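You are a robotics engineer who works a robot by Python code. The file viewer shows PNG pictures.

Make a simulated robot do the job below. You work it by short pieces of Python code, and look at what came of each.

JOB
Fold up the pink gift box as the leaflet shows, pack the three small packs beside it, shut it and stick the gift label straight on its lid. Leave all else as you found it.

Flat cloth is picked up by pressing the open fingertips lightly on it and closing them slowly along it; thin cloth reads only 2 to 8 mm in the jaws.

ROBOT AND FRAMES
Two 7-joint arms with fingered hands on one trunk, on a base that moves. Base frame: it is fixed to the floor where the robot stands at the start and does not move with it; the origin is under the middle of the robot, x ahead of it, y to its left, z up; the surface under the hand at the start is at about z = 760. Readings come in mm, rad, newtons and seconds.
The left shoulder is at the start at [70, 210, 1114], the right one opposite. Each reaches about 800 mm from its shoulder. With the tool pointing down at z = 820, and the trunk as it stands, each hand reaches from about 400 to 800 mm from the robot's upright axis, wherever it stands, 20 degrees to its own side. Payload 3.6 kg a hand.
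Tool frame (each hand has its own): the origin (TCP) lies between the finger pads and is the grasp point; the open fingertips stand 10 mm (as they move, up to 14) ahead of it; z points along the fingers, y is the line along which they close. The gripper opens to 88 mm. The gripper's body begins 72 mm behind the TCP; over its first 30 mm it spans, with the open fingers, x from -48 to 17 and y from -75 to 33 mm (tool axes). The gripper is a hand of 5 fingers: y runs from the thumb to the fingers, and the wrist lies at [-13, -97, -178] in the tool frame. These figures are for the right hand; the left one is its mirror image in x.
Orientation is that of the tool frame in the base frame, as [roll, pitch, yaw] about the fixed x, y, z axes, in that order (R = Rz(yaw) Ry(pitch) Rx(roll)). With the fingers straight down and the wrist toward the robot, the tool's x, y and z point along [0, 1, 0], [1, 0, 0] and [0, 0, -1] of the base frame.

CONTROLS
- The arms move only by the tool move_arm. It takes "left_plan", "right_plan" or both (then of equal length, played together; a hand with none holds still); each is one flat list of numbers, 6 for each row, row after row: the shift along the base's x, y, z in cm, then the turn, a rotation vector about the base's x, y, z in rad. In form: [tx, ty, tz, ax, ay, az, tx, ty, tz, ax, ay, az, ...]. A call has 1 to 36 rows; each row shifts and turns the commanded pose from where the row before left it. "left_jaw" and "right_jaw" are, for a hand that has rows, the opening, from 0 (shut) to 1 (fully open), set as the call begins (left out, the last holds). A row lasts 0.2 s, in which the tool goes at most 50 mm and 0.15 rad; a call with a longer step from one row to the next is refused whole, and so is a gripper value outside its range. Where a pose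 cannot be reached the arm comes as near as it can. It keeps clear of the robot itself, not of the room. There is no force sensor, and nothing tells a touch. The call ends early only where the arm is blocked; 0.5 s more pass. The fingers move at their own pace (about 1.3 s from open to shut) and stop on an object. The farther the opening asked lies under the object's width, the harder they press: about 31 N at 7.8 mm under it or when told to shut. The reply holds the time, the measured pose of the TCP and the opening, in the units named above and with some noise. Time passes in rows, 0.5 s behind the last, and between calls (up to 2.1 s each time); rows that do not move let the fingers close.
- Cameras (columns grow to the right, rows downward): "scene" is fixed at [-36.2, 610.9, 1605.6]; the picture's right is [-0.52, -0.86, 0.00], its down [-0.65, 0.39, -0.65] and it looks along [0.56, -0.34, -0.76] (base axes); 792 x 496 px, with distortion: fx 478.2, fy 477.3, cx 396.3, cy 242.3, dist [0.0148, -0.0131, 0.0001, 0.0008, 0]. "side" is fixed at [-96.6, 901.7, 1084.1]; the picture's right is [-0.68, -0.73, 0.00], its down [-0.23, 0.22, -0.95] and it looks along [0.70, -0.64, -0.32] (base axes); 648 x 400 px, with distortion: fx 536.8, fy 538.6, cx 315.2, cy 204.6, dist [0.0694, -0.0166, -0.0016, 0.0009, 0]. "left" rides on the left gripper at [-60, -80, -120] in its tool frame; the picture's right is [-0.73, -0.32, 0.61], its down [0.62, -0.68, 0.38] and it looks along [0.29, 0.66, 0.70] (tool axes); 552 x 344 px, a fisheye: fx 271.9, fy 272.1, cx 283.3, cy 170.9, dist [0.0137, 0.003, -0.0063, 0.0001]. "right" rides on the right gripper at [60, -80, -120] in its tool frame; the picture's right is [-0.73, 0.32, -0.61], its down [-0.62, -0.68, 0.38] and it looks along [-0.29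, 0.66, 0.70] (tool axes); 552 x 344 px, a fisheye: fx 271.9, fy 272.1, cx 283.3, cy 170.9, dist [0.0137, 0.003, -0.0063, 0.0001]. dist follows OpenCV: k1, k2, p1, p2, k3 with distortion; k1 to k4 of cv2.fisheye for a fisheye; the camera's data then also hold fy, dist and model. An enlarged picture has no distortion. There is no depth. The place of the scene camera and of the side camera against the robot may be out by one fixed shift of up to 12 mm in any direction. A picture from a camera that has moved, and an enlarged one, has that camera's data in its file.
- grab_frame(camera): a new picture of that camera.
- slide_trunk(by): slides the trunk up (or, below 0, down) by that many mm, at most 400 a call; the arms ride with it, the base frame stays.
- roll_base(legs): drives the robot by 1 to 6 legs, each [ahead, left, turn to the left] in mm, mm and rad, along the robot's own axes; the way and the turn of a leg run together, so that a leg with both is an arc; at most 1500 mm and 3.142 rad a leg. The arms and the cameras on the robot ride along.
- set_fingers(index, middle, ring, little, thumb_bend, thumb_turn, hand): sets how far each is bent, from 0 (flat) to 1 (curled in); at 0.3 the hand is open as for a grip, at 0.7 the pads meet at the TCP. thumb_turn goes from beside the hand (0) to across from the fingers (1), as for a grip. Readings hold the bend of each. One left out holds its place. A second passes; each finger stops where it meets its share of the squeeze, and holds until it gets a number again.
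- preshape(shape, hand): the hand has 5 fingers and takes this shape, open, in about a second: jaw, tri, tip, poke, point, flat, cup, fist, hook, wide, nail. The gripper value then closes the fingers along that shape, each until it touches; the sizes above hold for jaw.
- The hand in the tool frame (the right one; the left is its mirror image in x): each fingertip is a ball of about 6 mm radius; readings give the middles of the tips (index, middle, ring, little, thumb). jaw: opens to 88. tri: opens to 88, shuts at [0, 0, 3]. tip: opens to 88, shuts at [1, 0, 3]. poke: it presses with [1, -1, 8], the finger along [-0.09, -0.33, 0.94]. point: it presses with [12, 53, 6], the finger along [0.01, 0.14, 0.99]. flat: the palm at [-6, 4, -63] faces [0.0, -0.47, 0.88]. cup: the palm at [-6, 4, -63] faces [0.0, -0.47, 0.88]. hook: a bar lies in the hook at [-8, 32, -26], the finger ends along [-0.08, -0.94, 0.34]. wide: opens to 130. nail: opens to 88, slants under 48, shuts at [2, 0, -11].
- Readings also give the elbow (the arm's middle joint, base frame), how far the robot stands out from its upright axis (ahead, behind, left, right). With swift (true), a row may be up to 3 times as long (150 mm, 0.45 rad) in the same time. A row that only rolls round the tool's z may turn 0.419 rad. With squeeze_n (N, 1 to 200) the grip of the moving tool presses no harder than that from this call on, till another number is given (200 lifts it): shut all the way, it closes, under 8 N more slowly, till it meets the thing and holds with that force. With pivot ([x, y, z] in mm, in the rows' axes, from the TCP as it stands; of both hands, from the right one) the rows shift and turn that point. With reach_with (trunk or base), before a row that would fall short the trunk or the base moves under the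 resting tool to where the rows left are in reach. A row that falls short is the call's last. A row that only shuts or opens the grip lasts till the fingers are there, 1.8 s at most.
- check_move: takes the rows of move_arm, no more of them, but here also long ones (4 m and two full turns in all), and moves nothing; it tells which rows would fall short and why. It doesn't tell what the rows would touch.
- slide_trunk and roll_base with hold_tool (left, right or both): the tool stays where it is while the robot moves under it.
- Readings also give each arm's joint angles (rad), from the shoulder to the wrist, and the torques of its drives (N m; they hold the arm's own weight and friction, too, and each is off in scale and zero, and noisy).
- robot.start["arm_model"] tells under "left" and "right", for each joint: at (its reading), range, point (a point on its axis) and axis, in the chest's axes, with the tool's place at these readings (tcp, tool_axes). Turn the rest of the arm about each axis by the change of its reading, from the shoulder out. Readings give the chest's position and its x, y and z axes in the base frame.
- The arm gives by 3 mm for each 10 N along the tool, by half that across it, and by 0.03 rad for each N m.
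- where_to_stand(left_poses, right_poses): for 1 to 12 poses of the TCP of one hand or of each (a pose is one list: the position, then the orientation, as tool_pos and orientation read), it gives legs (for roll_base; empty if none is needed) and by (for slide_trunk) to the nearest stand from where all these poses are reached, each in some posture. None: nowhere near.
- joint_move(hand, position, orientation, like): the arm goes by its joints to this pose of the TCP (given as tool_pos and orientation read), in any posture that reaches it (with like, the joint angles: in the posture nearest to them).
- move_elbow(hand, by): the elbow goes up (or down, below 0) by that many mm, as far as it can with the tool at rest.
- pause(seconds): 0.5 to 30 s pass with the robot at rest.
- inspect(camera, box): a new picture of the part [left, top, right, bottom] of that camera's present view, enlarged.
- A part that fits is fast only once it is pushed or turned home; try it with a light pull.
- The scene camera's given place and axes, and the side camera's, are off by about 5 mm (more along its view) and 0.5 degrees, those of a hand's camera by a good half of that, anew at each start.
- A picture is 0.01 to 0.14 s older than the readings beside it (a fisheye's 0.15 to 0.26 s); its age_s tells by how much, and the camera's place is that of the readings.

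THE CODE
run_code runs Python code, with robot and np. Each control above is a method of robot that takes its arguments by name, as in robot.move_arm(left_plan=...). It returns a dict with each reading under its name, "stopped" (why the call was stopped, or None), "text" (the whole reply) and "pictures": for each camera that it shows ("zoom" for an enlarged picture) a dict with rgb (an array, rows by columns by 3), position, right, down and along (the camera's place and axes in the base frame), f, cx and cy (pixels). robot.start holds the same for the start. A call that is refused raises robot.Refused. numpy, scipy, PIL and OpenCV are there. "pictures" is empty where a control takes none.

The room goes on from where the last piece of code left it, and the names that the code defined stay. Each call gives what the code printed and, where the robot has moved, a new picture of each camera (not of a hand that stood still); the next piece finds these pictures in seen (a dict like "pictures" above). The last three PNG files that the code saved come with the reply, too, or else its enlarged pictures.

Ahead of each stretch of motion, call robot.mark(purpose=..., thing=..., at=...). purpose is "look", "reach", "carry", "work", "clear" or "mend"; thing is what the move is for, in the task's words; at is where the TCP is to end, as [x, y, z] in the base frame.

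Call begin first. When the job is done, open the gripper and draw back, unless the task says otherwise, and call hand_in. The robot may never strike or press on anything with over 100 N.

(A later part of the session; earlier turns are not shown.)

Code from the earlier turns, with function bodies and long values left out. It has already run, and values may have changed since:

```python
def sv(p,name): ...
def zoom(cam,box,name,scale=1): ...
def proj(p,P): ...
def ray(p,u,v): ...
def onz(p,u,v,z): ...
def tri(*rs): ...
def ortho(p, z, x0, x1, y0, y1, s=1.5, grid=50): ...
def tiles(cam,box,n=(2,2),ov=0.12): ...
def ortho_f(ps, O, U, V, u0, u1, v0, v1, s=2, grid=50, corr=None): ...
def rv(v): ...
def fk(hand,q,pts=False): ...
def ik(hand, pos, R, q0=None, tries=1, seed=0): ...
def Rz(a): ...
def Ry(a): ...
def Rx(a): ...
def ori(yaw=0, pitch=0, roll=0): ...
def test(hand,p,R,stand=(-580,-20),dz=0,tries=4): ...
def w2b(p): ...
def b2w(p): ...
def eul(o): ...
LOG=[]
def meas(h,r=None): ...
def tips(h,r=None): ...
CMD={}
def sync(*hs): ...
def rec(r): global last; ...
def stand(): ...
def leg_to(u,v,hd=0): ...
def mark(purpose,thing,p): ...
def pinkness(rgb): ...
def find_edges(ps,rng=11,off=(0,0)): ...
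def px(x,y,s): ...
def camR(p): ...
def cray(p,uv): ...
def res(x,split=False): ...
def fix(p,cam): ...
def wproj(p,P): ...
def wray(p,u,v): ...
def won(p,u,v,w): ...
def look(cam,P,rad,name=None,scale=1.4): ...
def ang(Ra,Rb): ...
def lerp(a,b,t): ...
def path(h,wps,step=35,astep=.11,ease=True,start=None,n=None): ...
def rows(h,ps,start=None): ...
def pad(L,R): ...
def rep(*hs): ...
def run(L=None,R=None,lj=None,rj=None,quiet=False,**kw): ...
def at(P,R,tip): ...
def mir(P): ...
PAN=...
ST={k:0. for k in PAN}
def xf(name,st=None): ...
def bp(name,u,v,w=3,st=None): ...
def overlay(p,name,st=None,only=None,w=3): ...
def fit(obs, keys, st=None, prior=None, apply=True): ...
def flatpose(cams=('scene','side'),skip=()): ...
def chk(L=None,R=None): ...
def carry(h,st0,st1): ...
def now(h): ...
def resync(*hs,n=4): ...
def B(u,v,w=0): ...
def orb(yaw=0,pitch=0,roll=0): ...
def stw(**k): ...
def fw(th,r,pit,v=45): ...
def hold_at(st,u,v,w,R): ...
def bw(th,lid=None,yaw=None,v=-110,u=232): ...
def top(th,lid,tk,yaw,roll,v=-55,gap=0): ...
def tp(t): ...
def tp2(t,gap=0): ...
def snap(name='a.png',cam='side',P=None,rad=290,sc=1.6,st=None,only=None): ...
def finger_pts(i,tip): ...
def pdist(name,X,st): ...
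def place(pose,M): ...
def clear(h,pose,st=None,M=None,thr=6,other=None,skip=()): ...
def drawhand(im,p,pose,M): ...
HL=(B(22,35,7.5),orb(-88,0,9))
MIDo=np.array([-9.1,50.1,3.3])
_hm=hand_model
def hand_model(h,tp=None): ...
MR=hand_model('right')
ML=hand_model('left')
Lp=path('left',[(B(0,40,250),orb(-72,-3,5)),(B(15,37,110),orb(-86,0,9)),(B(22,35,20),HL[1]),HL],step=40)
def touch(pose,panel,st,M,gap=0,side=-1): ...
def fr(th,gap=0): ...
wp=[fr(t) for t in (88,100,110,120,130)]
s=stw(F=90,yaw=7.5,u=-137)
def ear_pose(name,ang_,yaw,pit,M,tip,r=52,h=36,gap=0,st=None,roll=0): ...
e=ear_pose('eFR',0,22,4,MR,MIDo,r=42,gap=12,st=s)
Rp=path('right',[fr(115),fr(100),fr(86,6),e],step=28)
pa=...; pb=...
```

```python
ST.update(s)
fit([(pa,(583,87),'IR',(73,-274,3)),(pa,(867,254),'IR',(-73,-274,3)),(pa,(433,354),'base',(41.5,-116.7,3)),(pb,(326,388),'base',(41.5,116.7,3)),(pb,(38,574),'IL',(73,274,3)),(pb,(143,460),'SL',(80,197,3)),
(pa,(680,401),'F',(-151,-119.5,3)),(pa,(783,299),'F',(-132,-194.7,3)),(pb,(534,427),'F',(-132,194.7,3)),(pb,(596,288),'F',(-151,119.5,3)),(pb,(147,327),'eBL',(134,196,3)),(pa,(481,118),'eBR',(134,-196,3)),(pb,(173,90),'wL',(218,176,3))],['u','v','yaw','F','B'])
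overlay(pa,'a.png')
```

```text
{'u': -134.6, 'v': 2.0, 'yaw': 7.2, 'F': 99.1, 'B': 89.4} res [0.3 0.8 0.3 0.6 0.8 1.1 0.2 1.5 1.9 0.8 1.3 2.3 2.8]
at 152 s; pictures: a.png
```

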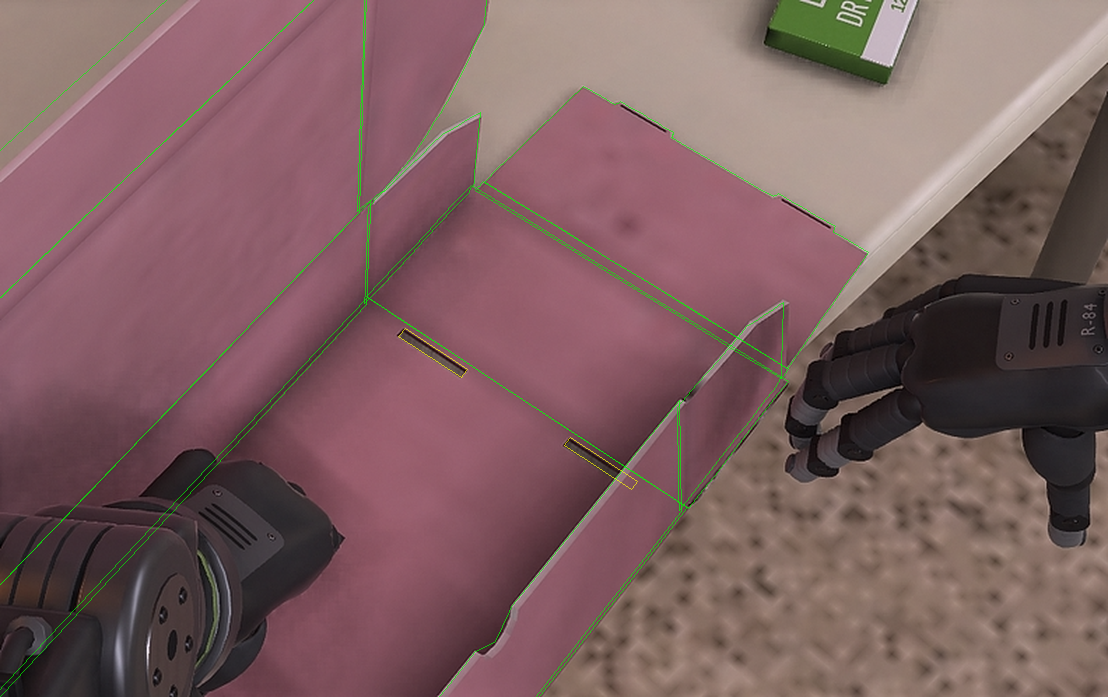

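```python
resync('right',n=2);MR=hand_model('right');ML=hand_model('left');HLm=meas('left')
IXo=np.array([4.9,50.3,2.2])
def efr(a,gap=0):
    s=stw(F=np.interp(a,[0,15,40],[99,94,91.5]))
    return ear_pose('eFR',a,np.interp(a,[0,30,90,122],[20,28,72,82]),np.interp(a,[0,60],[4,8]),MR,IXo,r=np.interp(a,[0,60,122],[34,40,52]),h=32,gap=gap,st=s)
A=(0,15,30,45,60,75,90,105,122);wp=[efr(a) for a in A]
for a,b in zip(A,wp): print(a,clear('right',b,stw(F=92 if a>10 else 99,eFR=a),MR,other=(HLm,ML)))
Rp=path('right',wp,step=14,astep=.12)
if chk(None,Rp):
    mark('work','pink gift box ear',Rp[-1][0])
    run(None,Rp)
    pa=snap('a.png','scene',B(0,-100,40),200,1.4,stw(F=91.5,eFR=122))
```

```text
0 eFR:ring3:0 eFR:ring2:1 eFR:middle2:2
15 eFR:middle2:-1 eFR:middle3:-1 eFR:ring2:-0
30 eFR:middle2:-0 eFR:middle3:0 eFR:index3:3
45 eFR:middle2:0 eFR:middle3:1 eFR:index3:3
60 eFR:middle2:0 eFR:middle3:1 eFR:index3:2
75 eFR:middle2:0 eFR:index3:1 eFR:middle3:1
90 eFR:index3:0 eFR:middle2:0 eFR:middle3:1
105 eFR:index3:-0 eFR:index2:2 eFR:middle2:3
122 eFR:index3:-0 eFR:index2:1 eFR:middle2:5
CHECK 13 every row is in reach
right pos [-146.8 -154.5   26.3] err [ 1.8 -6.4  0.4] aerr [-0.  -0.5 -0.8] w 83.0 q [ 1.44  0.9  -1.9   1.62  2.3  -0.71 -1.32] tq [11.12, -6.05, 6.19, 2.65, 1.22, 0.44, 0.01]
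   tips(tool) [[4.9, 50.3, 2.2], [-8.9, 49.8, 4.1], [-25.4, 44.8, 2.1], [-36.9, 47.4, -16.7], [1.3, -50.7, 1.5]] bend [0.3, 0.3, 0.34, 0.31, 0.34, 0.97]
   tips(W) [[-150.4, -104.3, 31.1], [-136.6, -104.9, 29.3], [-120.2, -110.6, 30.7], [-108.9, -111.0, 49.8], [-149.5, -204.5, 17.8]]
at 158 s; pictures: scene, right, left, side, a.png
```

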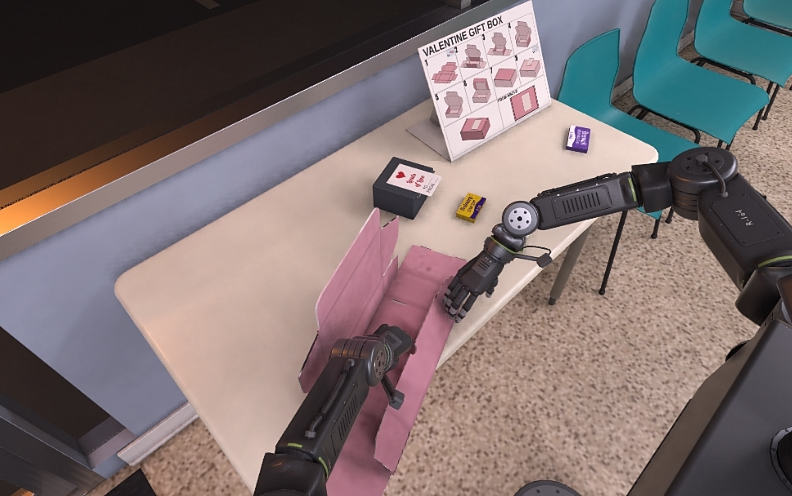

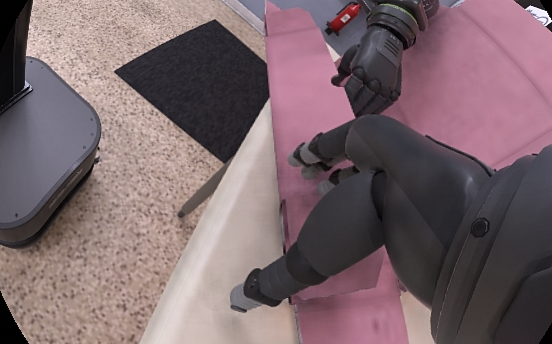

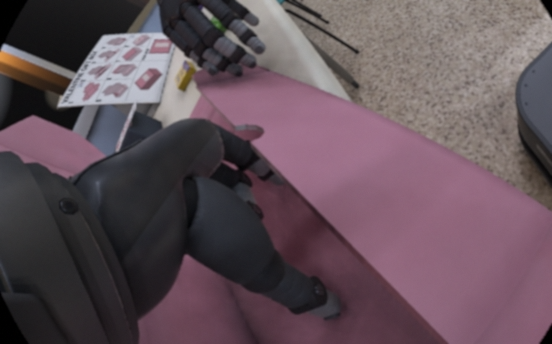

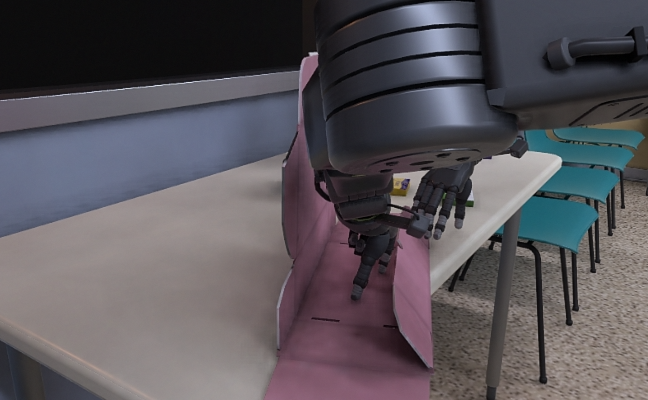

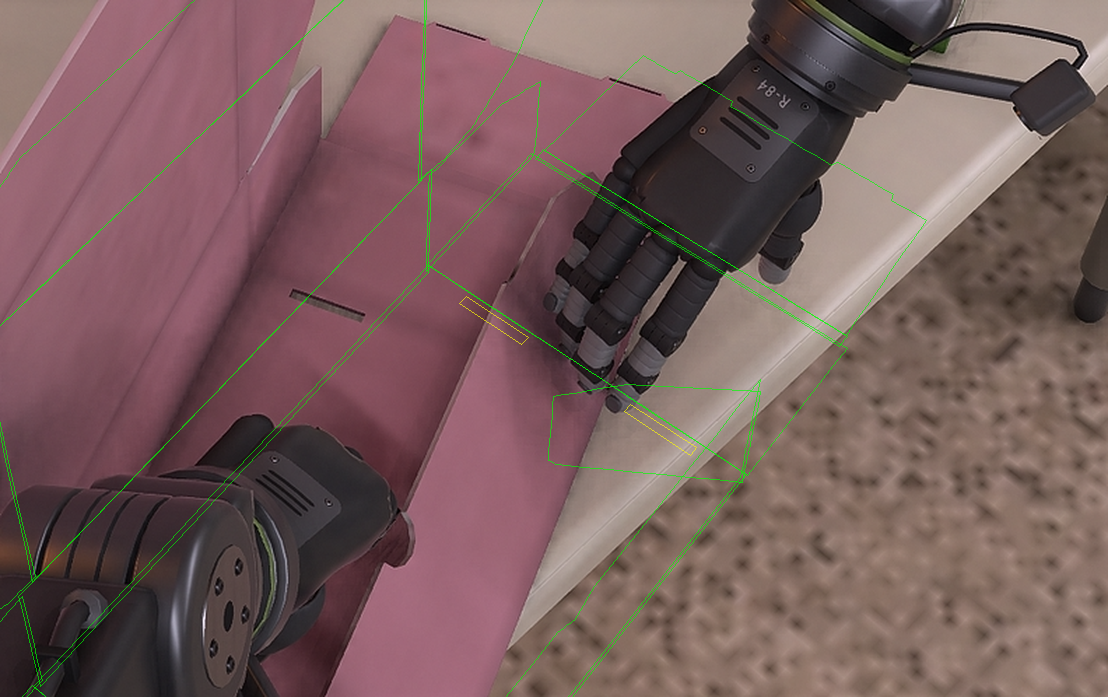

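```python
pa0=pa;pc0=look('right',[-120,-130,30],110,'c.png',1.4)
p,R=CMD['right']
Rp=path('right',[(p+[-25,-20,10],R),(p+[-65,-38,15],ori(60,6))],step=22)
mark('mend','pink gift box ear',Rp[-1][0])
run(None,Rp);rep('left')
pa=look('scene',B(30,0,40),300,'a.png',1.4);pb=look('side',B(0,100,70),230,'b.png',1.5)
```

```text
right pos [-213.5 -187.8   41. ] err [ 0.1 -1.7  0.1] aerr [-0.5 -0.  -0.2] w 82.9 q [ 1.66  1.2  -2.18  2.13  1.42 -0.37 -0.16] tq [7.78, -1.0, 5.21, 0.1, 0.12, 0.55, 0.09]
   tips(tool) [[4.9, 50.3, 2.2], [-8.9, 49.8, 4.1], [-23.6, 50.8, -0.4], [-35.8, 48.5, -15.6], [1.3, -50.7, 1.5]] bend [0.3, 0.3, 0.3, 0.3, 0.34, 0.97]
   tips(W) [[-192.5, -141.8, 43.7], [-180.7, -149.0, 41.8], [-167.7, -155.9, 46.5], [-159.2, -165.3, 61.5], [-239.9, -230.6, 34.6]]
left pos [-119.3   41.2   12.4] err [2.2 0.4 4.9] aerr [-1.3 -0.2 -0.1] w 75.1 q [ 1.43  0.61 -1.9   1.63  1.65 -0.51 -0.59] tq [6.96, -1.35, 1.03, 0.89, -0.31, -0.75, -0.08]
   tips(tool) [[-0.6, 38.9, 4.3], [7.8, -2.9, -39.9], [21.4, -6.2, -45.6], [30.4, -7.1, -51.3], [0.1, -51.4, 1.4]] bend [0.39, 0.93, 0.95, 0.96, 0.34, 0.97]
   tips(W) [[-114.5, 2.5, 9.0], [-118.4, 45.2, 53.0], [-106.4, 50.2, 60.7], [-98.6, 52.2, 67.7], [-125.3, 92.2, 9.9]]
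at 165 s; pictures: scene, right, side, c.png, a.png, b.png
```

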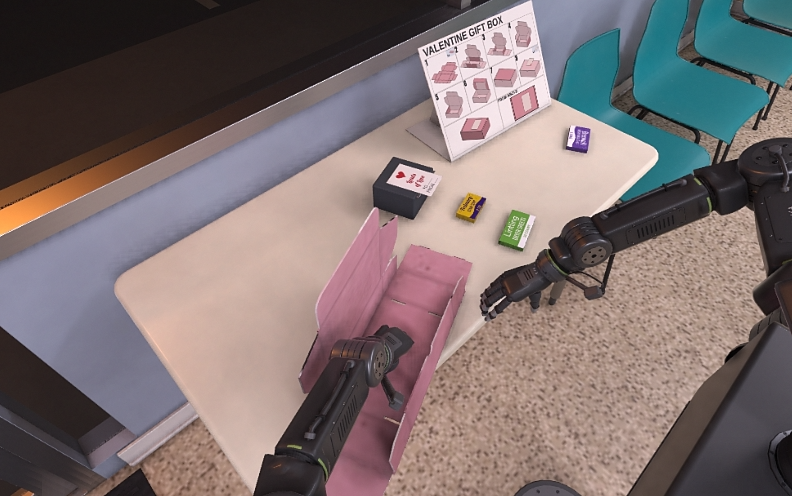

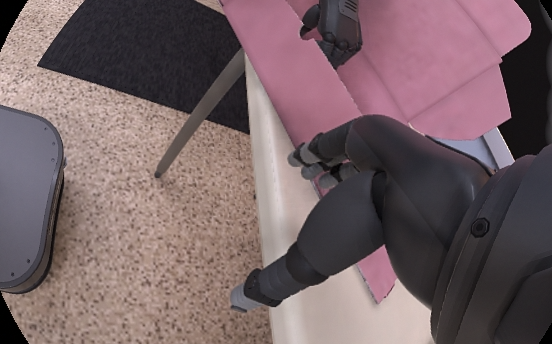

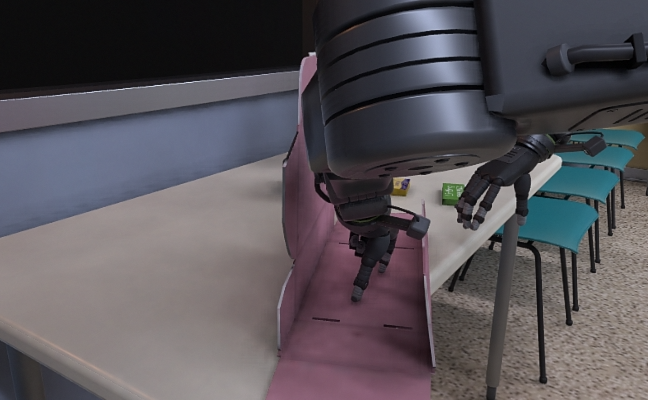

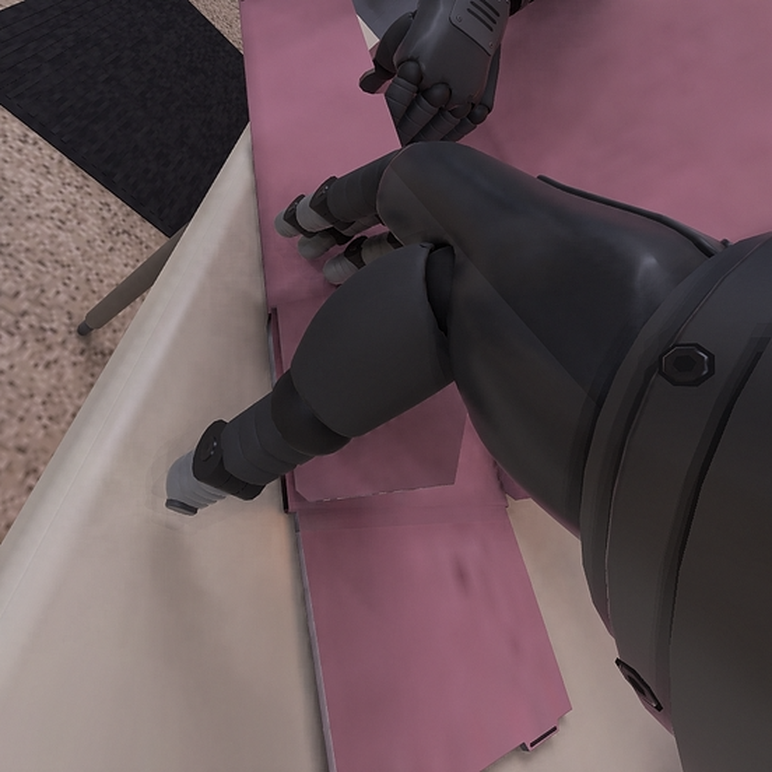

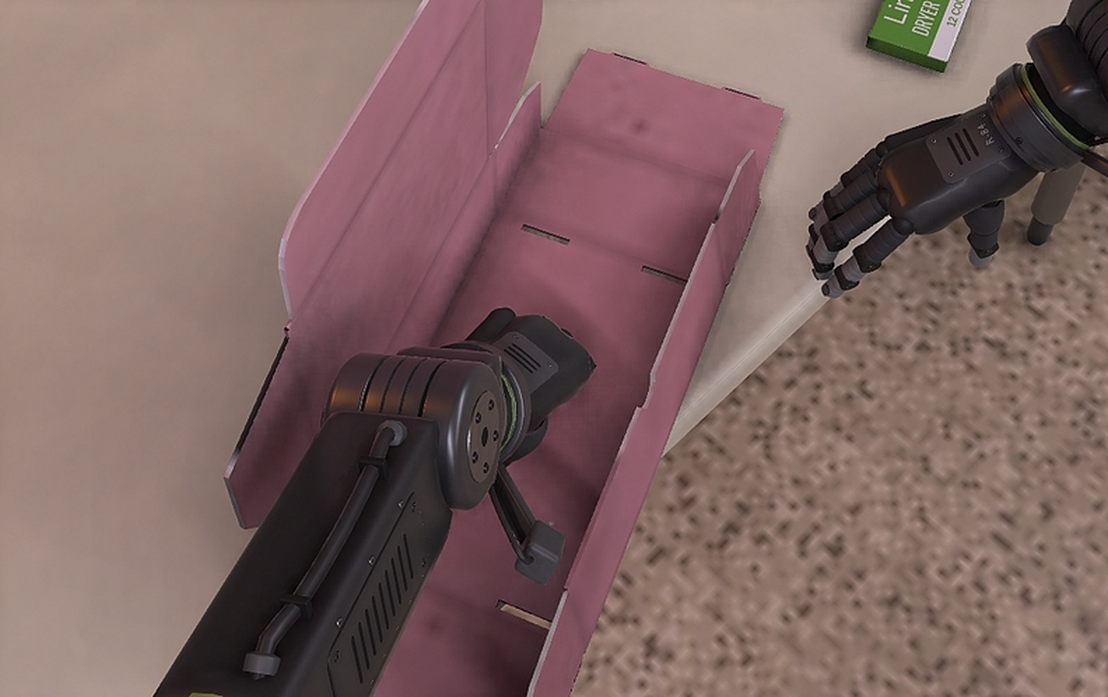

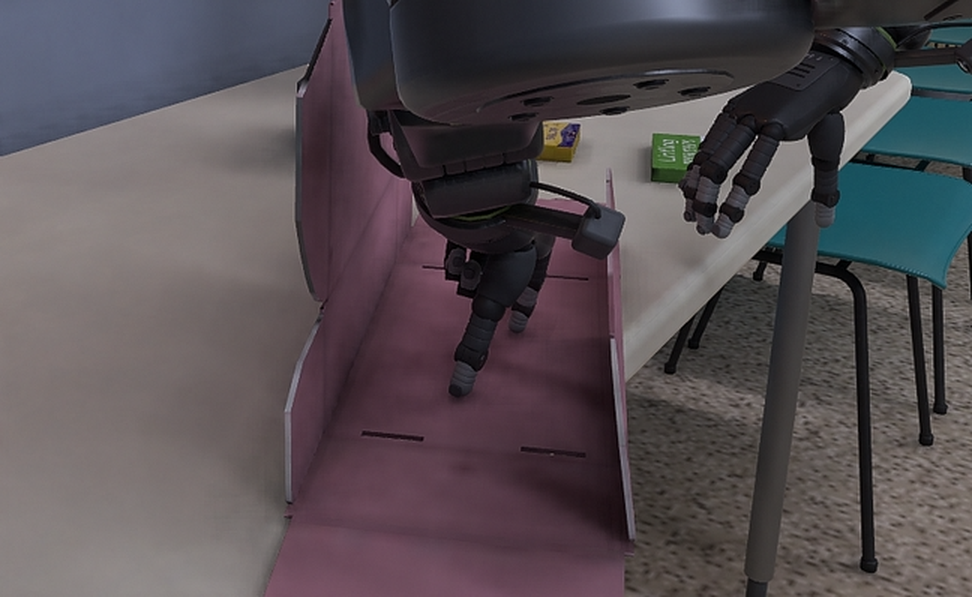

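```python
ST.update(yaw=28,u=-112)
fit([(pa,(589,50),'IR',(73,-274,3)),(pa,(784,107),'IR',(-73,-274,3)),(pa,(546,234),'base',(41.5,-116.7,3)),(pb,(393,436),'base',(41.5,116.7,3)),(pb,(553,452),'base',(-41.5,116.7,3)),(pb,(286,516),'SL',(80,197,3)),
(pa,(711,224),'F',(-151,-119.5,3)),(pa,(751,150),'eFR',(-132,-194.7,3)),(pa,(563,590),'F',(-151,119.5,3)),(pb,(291,408),'eBL',(134,196,3)),(pa,(541,84),'eBR',(134,-196,3)),(pa,(287,331),'lid',(305.5,112.5,3)),(pa,(230,476),'wL',(277,176,3))],['u','v','yaw','F','B','lid','eFR'])
overlay(pa,'a.png')
print([(l['left_tool_pos'],l['left_fingertips'][0],l['left_joint torques'][:3]) for l in LOG[-7:]])
```

```text
{'u': -109.3, 'v': 27.0, 'yaw': 23.9, 'F': 100.3, 'B': 91.1, 'lid': -0.7, 'eFR': -0.0} res [0.4 2.1 0.2 0.5 0.6 0.8 0.1 0.5 1.3 2.6 2.6 0.9 1.6]
[([407.3, 399.4, 1084.5], [0.6, 49.5, 2.1], [12.54, -1.04, 6.34]), ([323.5, 378.2, 1085.7], [0.6, 49.5, 2.1], [11.83, -1.25, 6.05]), ([319.1, 401.6, 768.9], [-0.5, 50.2, 2.0], [9.21, 0.14, 2.8]), ([318.6, 402.0, 768.6], [-0.1, 49.4, 0.9], [7.59, -0.44, 2.08]), ([319.2, 400.1, 769.5], [-0.3, 45.1, 3.4], [7.63, 0.3, 0.87]), ([320.4, 400.2, 771.5], [-2.8, 39.3, 3.9], [5.15, -2.92, -0.59]), ([318.2, 401.7, 772.0], [-0.6, 38.9, 4.3], [6.96, -1.35, 1.03])]
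at 165 s; pictures: a.png
```

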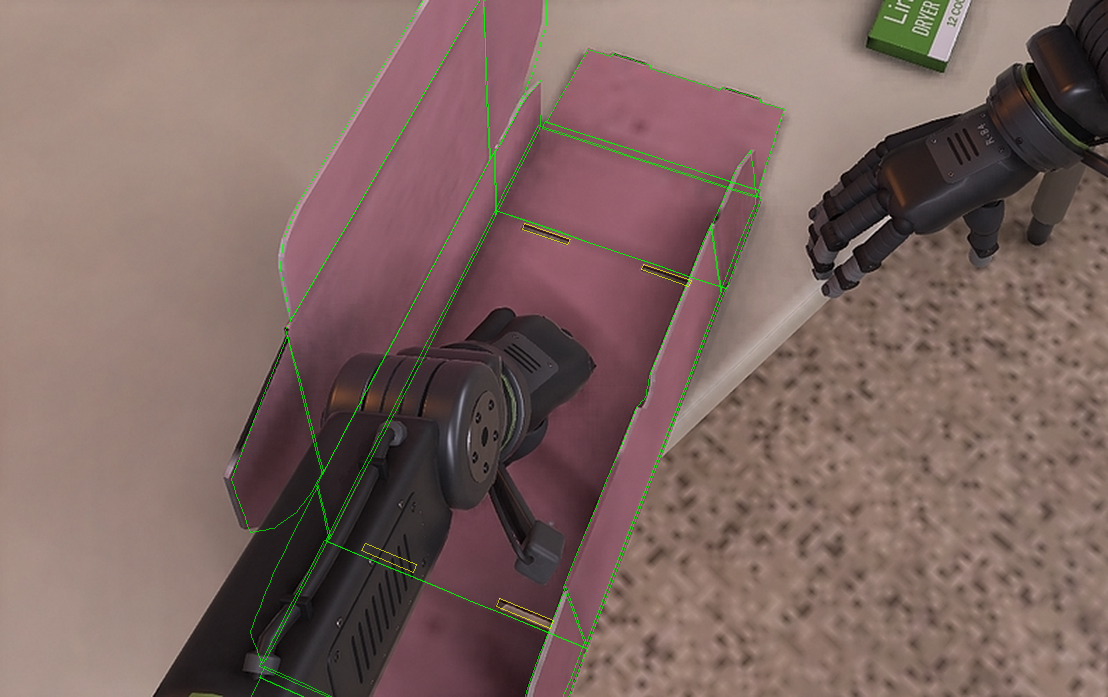

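```python
NO_L=[[-0.5,49,2],[7.8,-2.9,-39.9],[21.4,-6.2,-45.6],[30.4,-7.1,-51.3],[0,-50.4,0.8]]
ML=hand_model('left',NO_L);MR=hand_model('right')
for roll in (-4,4,8,12):
    P=(B(-55,-30,7),orb(-90,0,roll))
    print(roll,clear('left',P,stw(F=87,eFR=122),ML,thr=14,skip=('base','table')))
def efr(a,gap=0,F=88):
    return ear_pose('eFR',a,np.interp(a,[0,30,90,122],[2,20,60,68]),2,MR,IXo,r=np.interp(a,[0,60,122],[61,60,58]),h=18,gap=gap,st=stw(F=F))
HL2=(B(-55,-30,7),orb(-90,0,10))
A=(0,15,30,45,60,75,90,105,122);wp=[efr(a) for a in A]
for a,b in zip(A,wp): print(a,clear('right',b,stw(F=88,eFR=a),MR,other=(HL2,ML)))
```

```text
-4 eFR:index2:12 eFR:index3:12
4 F:thenar:5 F:palm:7 F:index1:8 eFR:index3:13 eFR:index2:13
8 F:thenar:0 F:palm:2 F:index1:4 eFR:index3:13 eFR:index2:13
12 F:thenar:-4 F:palm:-2 F:index1:-0 eFR:index3:13 eFR:index2:14
0 eFR:middle2:0 eFR:middle3:1 eFR:middle1:2
15 eFR:middle2:0 eFR:middle3:1 eFR:middle1:2
30 eFR:middle2:0 eFR:middle3:1 eFR:middle1:2
45 eFR:middle2:0 eFR:middle3:1 eFR:index3:1
60 eFR:index3:0 eFR:middle2:0 eFR:middle3:1
75 eFR:index3:0 eFR:index2:1 eFR:middle2:1
90 eFR:index3:0 eFR:index2:1 eFR:middle2:3
105 eFR:index3:0 eFR:index2:1 eFR:index1:5
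122 eFR:index3:0 eFR:index2:0 eFR:index1:4 HAND index3-index2:22
at 165 s; pictures: none, as the robot has not moved
```

```python
resync('right',n=2)
HL2=(B(-52,-30,6.5),orb(-101,0,9));print(clear('left',HL2,stw(F=87,eFR=122),ML,thr=9,skip=('base','table')))
H0=(B(-52,-30,6.5),orb(-101,0,-7));print(clear('left',H0,ST,ML,thr=9,skip=('base','table')))
def efr(a,gap=0,F=88):
    return ear_pose('eFR',a,np.interp(a,[0,30,90,122],[-6,16,58,66]),5,MR,IXo,r=np.interp(a,[0,60,122],[63,61,58]),h=np.interp(a,[0,50],[20,24]),gap=gap,st=stw(F=F))
p,R=CMD['left']
Lp=path('left',[(p+[0,0,16],R),(H0[0]+[0,0,18],H0[1]),H0,HL2],step=20,astep=.1)
e=efr(0,10)
Rp=path('right',[(e[0]+[-12,-5,8],e[1]),e],n=len(Lp))
for a,b in zip(Lp,Rp): print(clear('left',a,ST,ML,thr=3,skip=('base','table'),other=(b,MR)),'/',clear('right',b,ST,MR),end=' | ')
if chk(Lp,Rp):
    mark('mend','pink gift box ear',Rp[-1][0])
    run(Lp,Rp)
    pa=snap('a.png','scene',B(-20,-60,40),200,1.4,stw(F=88));pb=snap('b.png','side',B(-40,100,40),150,1.3,stw(F=88))
```

```text
F:palm:1 F:index1:2 F:index2:4
F:index1:3 F:palm:3 F:index2:4
 /  |  /  |  /  |  /  | F:index1:1 F:index2:2 /  | F:index1:0 F:palm:1 F:index2:3 /  | F:palm:-5 F:index1:-5 F:index2:-0 /  | F:palm:-11 F:index1:-8 F:thenar:-3 /  | F:palm:-13 F:index1:-8 F:thenar:-6 /  | CHECK 9 every row is in reach
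left pos [-144.4  -22.     8.3] err [ 0.2 -0.5  1.8] aerr [-0.2  0.1 -0.1] w 77.7 q [ 1.51  0.44 -2.01  1.7   1.22 -0.47  0.07] tq [10.43, -1.0, 3.76, 0.93, 0.01, 0.07, -0.07]
   tips(tool) [[0.4, 49.5, 2.7], [7.8, -2.9, -39.9], [21.4, -6.2, -45.6], [30.4, -7.1, -51.3], [0.8, -52.2, 0.8]] bend [0.31, 0.93, 0.95, 0.96, 0.34, 0.98]
   tips(W) [[-132.6, -70.1, 5.9], [-143.6, -18.7, 48.9], [-132.1, -12.7, 56.7], [-124.5, -10.0, 63.7], [-155.1, 29.1, 7.5]]
right pos [-171.  -202.4   14.2] err [ 3.2 -3.  -2.9] aerr [ 0.3  0.  -0.1] w 82.9 q [ 1.28  1.14 -1.84  2.17  0.41 -0.81  1.24] tq [8.98, 0.66, 5.45, 0.91, -0.25, 0.18, 0.01]
   tips(tool) [[4.9, 50.3, 2.2], [-8.9, 49.8, 4.1], [-23.6, 50.8, -0.4], [-35.8, 48.5, -15.6], [1.3, -50.7, 1.5]] bend [0.3, 0.3, 0.3, 0.3, 0.34, 0.97]
   tips(W) [[-124.6, -182.3, 16.5], [-120.7, -195.6, 14.5], [-115.6, -209.4, 19.0], [-115.3, -222.2, 33.9], [-219.4, -216.6, 8.3]]
at 171 s; pictures: scene, right, left, side, a.png, b.png
```

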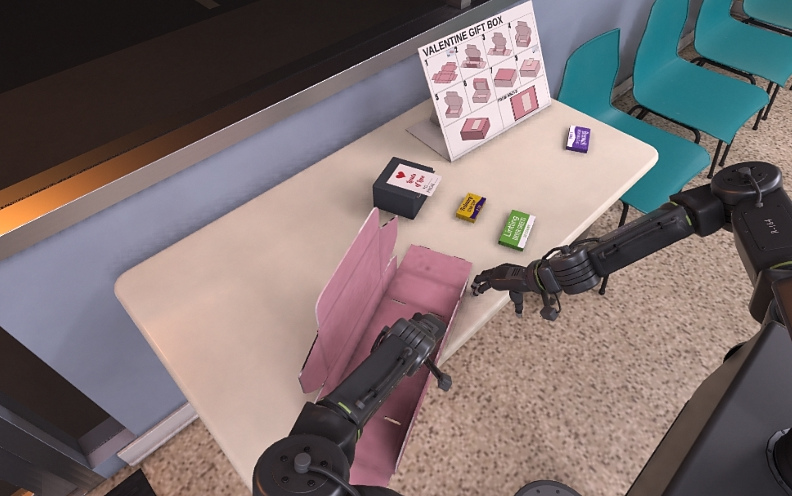

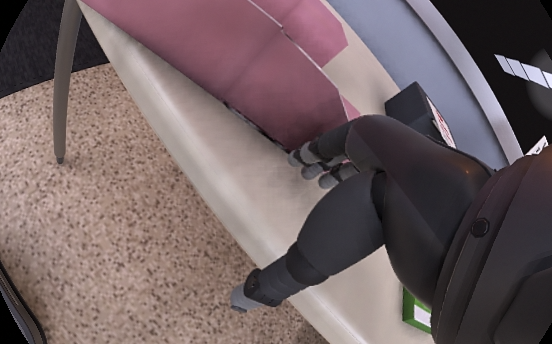

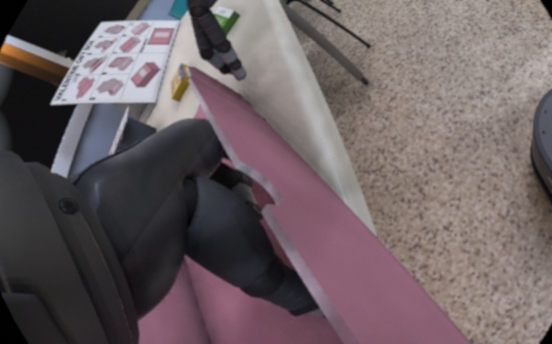

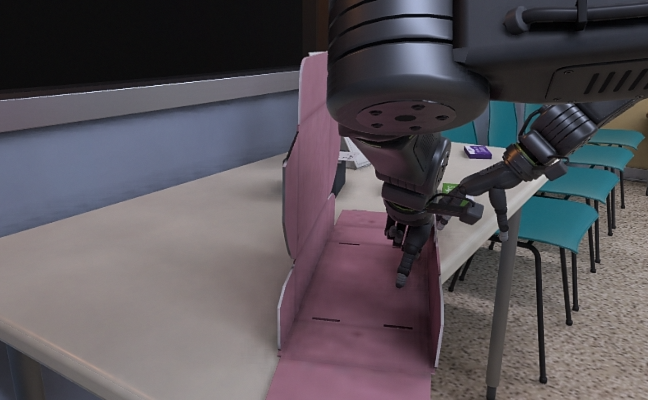

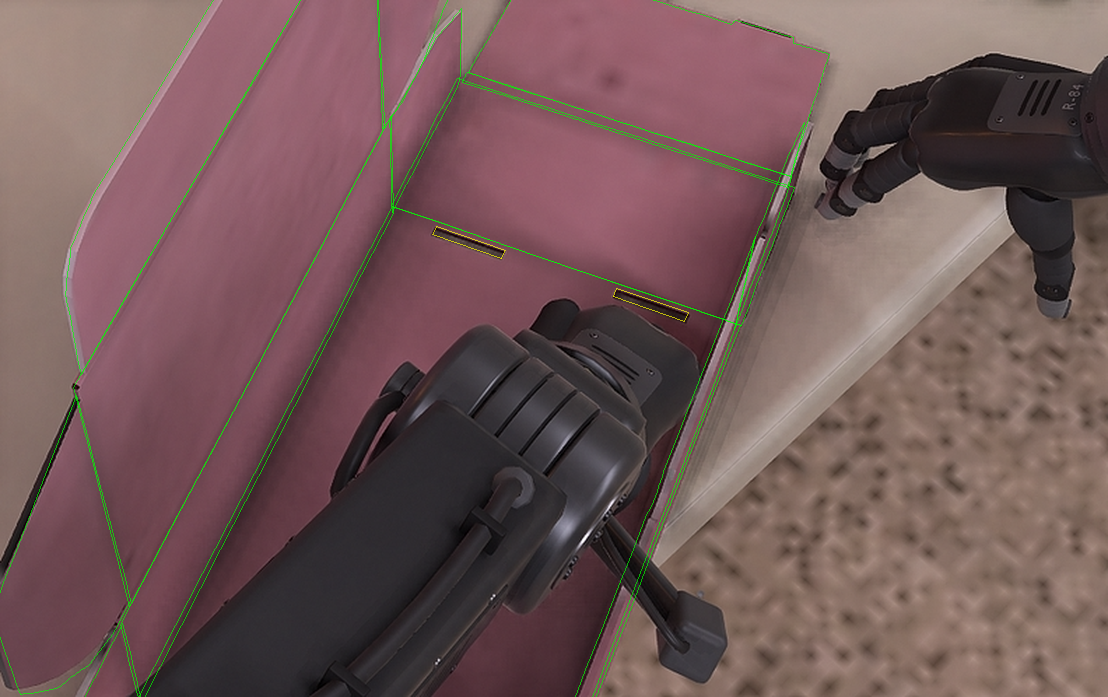

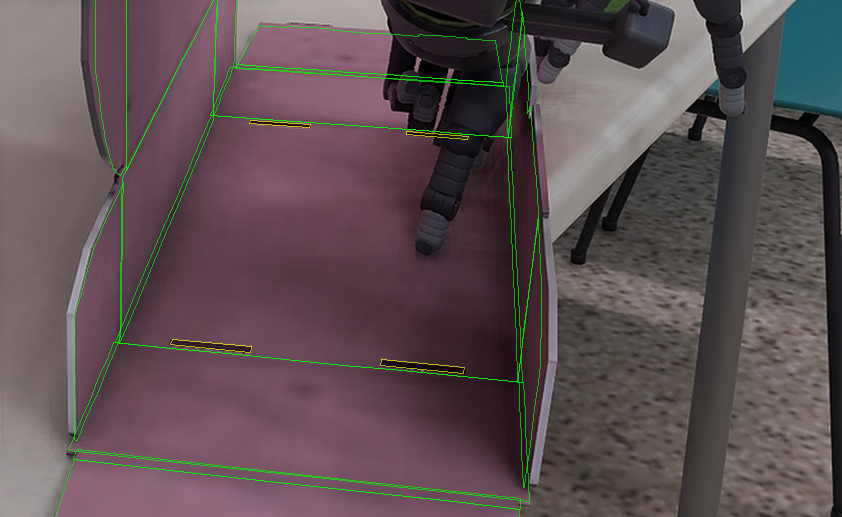

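```python
resync('right',n=2)
Rp=path('right',[efr(a,F=87) for a in (0,12,25,38,50)],step=10)
mark('work','pink gift box ear',Rp[-1][0])
run(None,Rp);rep('left')
pa=snap('a.png','scene',B(-20,-100,40),170,1.3,stw(F=87,eFR=50))
```

```text
right pos [-104.5 -179.7   25.5] err [-0.5  1.7  1.5] aerr [-0.3  0.1 -0.2] w 81.6 q [ 1.6   0.92 -2.11  1.73  1.71 -0.34 -0.29] tq [11.89, -1.53, 5.84, -0.63, 0.14, 0.61, 0.01]
   tips(tool) [[5.1, 48.2, 2.9], [-9.2, 50.1, 2.3], [-23.6, 50.8, -0.4], [-35.8, 48.5, -15.6], [1.3, -50.7, 1.5]] bend [0.31, 0.3, 0.3, 0.3, 0.34, 0.97]
   tips(W) [[-80.1, -137.7, 26.6], [-67.5, -144.7, 27.3], [-55.6, -152.9, 30.1], [-47.9, -162.9, 45.1], [-135.4, -219.5, 19.9]]
left pos [-143.7  -22.9   11.1] err [ 1.  -1.4  4.6] aerr [-0.5 -0.2 -0.3] w 73.6 q [ 1.52  0.43 -2.02  1.7   1.22 -0.45  0.08] tq [8.27, -0.01, 1.31, 0.86, 0.12, -1.05, 0.03]
   tips(tool) [[0.2, 44.0, 3.2], [7.8, -2.9, -39.9], [21.4, -6.2, -45.6], [30.4, -7.1, -51.3], [-1.4, -48.1, 0.2]] bend [0.35, 0.93, 0.95, 0.96, 0.38, 0.98]
   tips(W) [[-133.4, -65.7, 8.4], [-143.0, -19.4, 51.7], [-131.5, -13.4, 59.5], [-123.9, -10.7, 66.5], [-155.6, 23.7, 10.3]]
at 178 s; pictures: scene, right, side, a.png
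```

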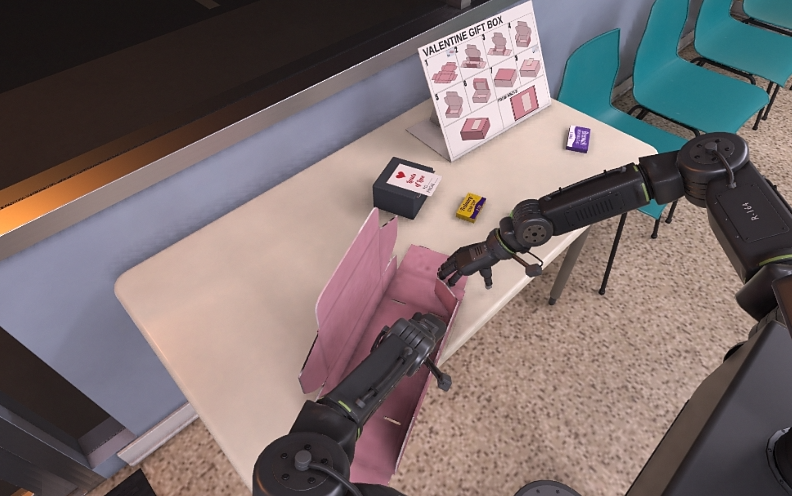

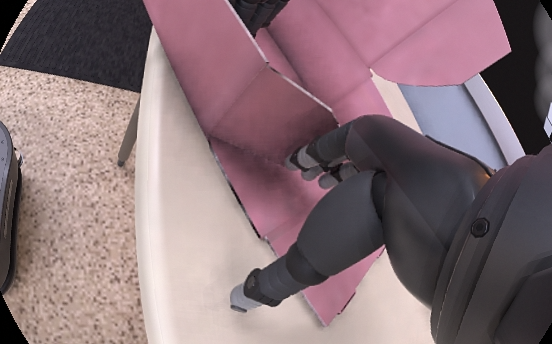

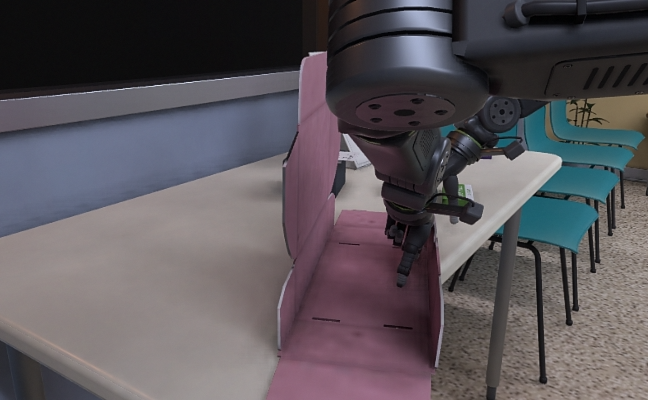

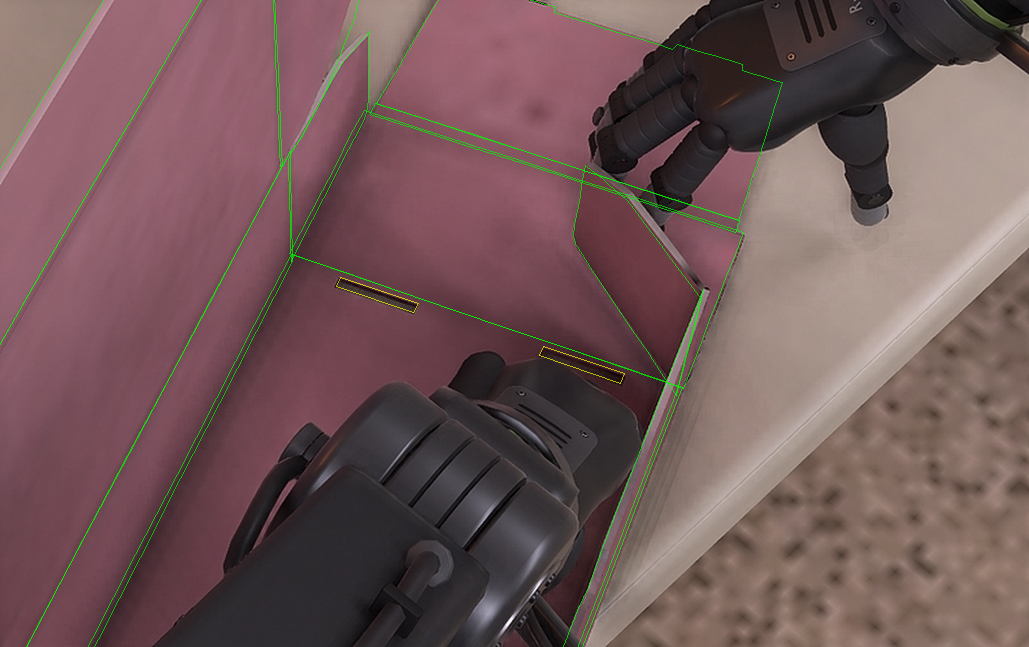

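```python
Rp=path('right',[efr(a,F=87) for a in (62,75,88,100,112,123)],step=14)
run(None,Rp,quiet=True)
pa=snap('a.png','scene',B(-20,-100,40),150,1.2,stw(F=87,eFR=123))
e=efr(80,12,F=87)
Rp=path('right',[efr(100,F=87),e],step=22)
mark('clear','pink gift box ear',Rp[-1][0])
run(None,Rp)
ST.update(F=87,eFR=90)
pb=snap('b.png','scene',B(-20,-100,40),150,1.2)
```

```text
right pos [ -82.8 -166.2   25.1] err [-2.2  1.8  0.4] aerr [-0.3 -0.4 -0. ] w 81.2 q [ 1.38  0.82 -1.78  1.44  2.15 -0.7  -1.07] tq [12.87, 0.43, 5.69, -0.38, 0.43, 0.37, 0.0]
   tips(tool) [[5.4, 46.6, 2.8], [-9.2, 50.1, 2.3], [-23.6, 50.8, -0.4], [-35.8, 48.5, -15.6], [1.3, -50.7, 1.5]] bend [0.32, 0.3, 0.3, 0.3, 0.34, 0.97]
   tips(W) [[-75.9, -119.7, 26.2], [-60.9, -120.2, 27.1], [-46.9, -123.4, 30.0], [-36.2, -130.0, 45.0], [-97.1, -214.5, 19.4]]
at 185 s; pictures: scene, right, side, a.png, b.png
```

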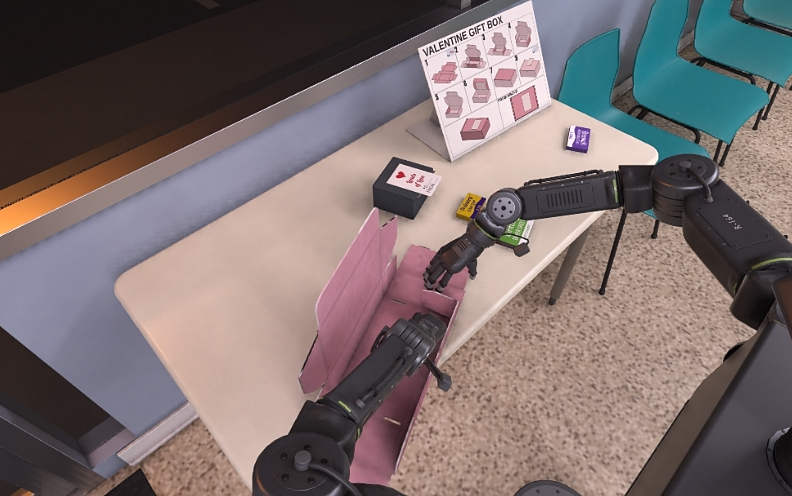

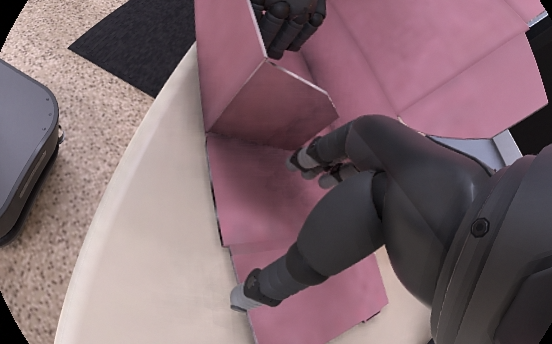

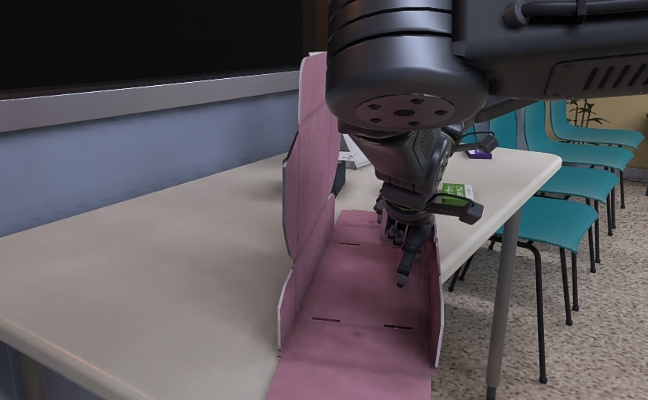

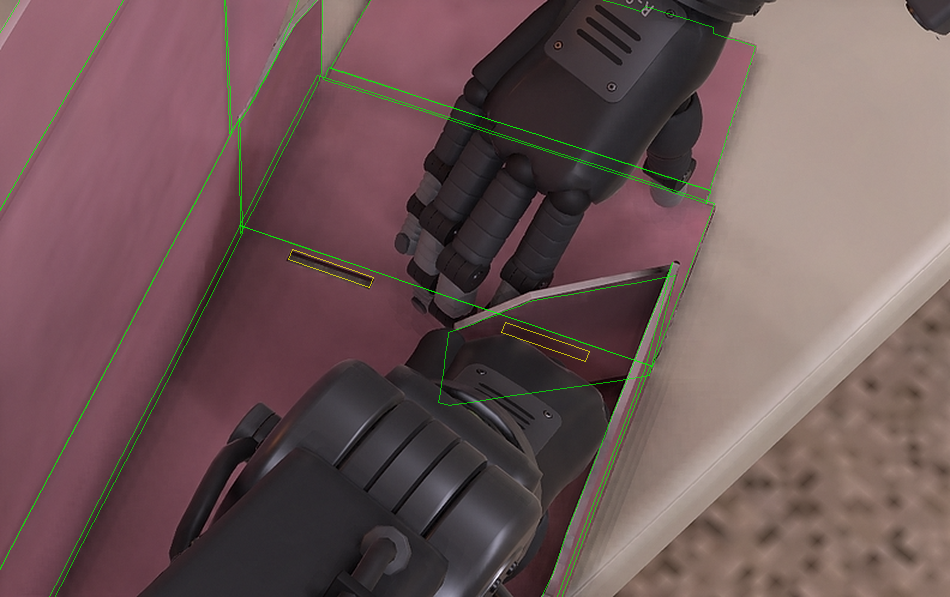

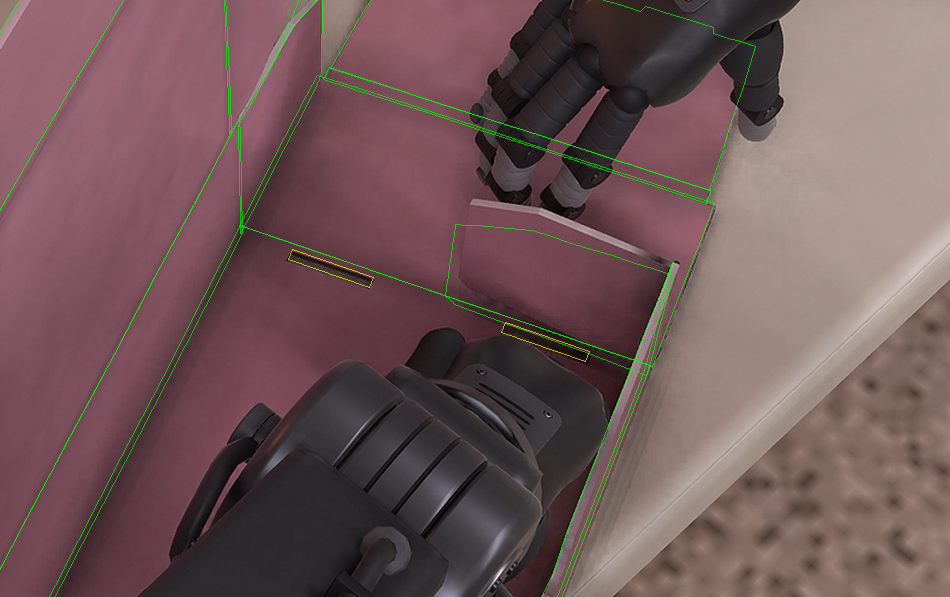

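```python
for k in ('eFL','eFR','eBL','eBR'):
    par,hp,ax,poly=PAN[k];PAN[k]=(par,(0,119.5*np.sign(hp[1])),ax,poly)
fit([(pb,(471,207),'eFR',(-132,-194.7,3)),(pb,(539,214),'eFR',(-145,-168,3)),(pb,(671,261),'F',(-151,-119.5,3))],['F','eFR'])
ST['F']=91
HB=(B(47,-28,6.5),orb(-90,0,12));print(clear('left',HB,stw(B=88,eBR=122),ML,thr=10,skip=('base','table')))
def ebr(a,gap=0,Bw=88):
    return ear_pose('eBR',a,np.interp(a,[0,60,122],[14,28,52]),np.interp(a,[0,50,100],[-22,-14,2]),MR,IXo,r=np.interp(a,[0,122],[64,58]),h=np.interp(a,[0,100],[16,22]),gap=gap,st=stw(B=Bw),roll=np.interp(a,[0,70,122],[14,14,3]))
A=(0,15,30,45,60,75,90,105,122);wp=[ebr(a) for a in A]
for a,b in zip(A,wp): print(a,clear('right',b,stw(B=88,eBR=a),MR,other=(HB,ML),thr=8))
```

```text
{'F': 87.7, 'eFR': 83.4} res [1.1 1.  0.6]
B:little1:-0 B:little2:-0 B:little3:4 lid:little1:3 lid:palm:3 eBR:index2:8 eBR:index1:9 eBR:index3:9
0 eBR:index3:0 eBR:middle3:2 eBR:index2:2 SR:middle3:6 table:middle3:5
15 eBR:index3:0 eBR:index2:2 eBR:index1:4 SR:middle3:3 PR:middle3:4 PR:ring3:6 IR:ring3:5 IR:middle3:6 table:middle3:6
30 eBR:index3:0 eBR:index2:2 eBR:index1:5 SR:middle3:5 SR:ring3:6 PR:ring3:5 PR:middle3:7 IR:ring3:5 table:middle3:8
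45 eBR:index3:0 eBR:index2:2 eBR:index1:5 SR:middle3:6 SR:ring3:6 PR:ring3:7
60 eBR:index3:0 eBR:index2:2 eBR:index1:6 SR:middle3:7 SR:ring3:8
75 eBR:index3:0 eBR:index2:2 eBR:index1:6
90 eBR:index3:0 eBR:index2:1 eBR:index1:7
105 eBR:index3:0 eBR:index2:2 eBR:middle2:3
122 eBR:middle2:0 eBR:middle3:1 eBR:index3:3 HAND index3-index2:14
at 185 s; pictures: none, as the robot has not moved
```

```python
resync('right',n=2)
p,R=CMD['left']
H1=(B(47,-28,6.5),orb(-90,0,20));HB=(B(47,-28,6.5),orb(-90,0,11))
Lp=path('left',[(B(-46,-30,26),orb(-98,0,2)),(B(44,-28,24),H1[1]),H1,HB],step=22,astep=.1)
e=ebr(0,8)
Rp=path('right',[at(B(15,-205,28),orb(35,-8,6),IXo),at(B(70,-218,22),orb(18,-20,14),IXo),at(B(100,-212,20),e[1],IXo),e],n=len(Lp))
for a,b in zip(Lp,Rp): print(clear('left',a,ST,ML,thr=3,skip=('base','table'),other=(b,MR)),'/',clear('right',b,ST,MR,thr=4),end=' | ')
if chk(Lp,Rp):
    mark('reach','pink gift box ear',Rp[-1][0])
    run(Lp,Rp)
    pa=snap('a.png','scene',B(40,-90,60),190,1.3,stw(B=88));pb=snap('b.png','side',B(20,100,80),170,1.3,stw(B=88))
```

```text
F:index1:2 /  |  /  |  /  |  /  |  /  |  /  | B:little1:3 B:little2:3 /  | B:little1:-2 B:little2:-2 B:little3:2 lid:little1:1 lid:palm:2 /  | B:little1:-4 B:little2:-4 B:palm:-1 lid:little1:-2 lid:palm:-2 lid:wrist:2 /  | CHECK 9 right hand would fall short: row 7, 8 (row 7: the arm is stretched; short by 11.0 mm and 0.052 rad; no clear posture reaches the last pose from here; it does with the base 100.0 mm ahead and 0.0 to the left; it does with the tool turned by [0.401, -0.314, -0.122] rad about the base axes; with reach_with the robot looks for a place from which the rows are in reach)
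at 187 s; pictures: scene, side
```

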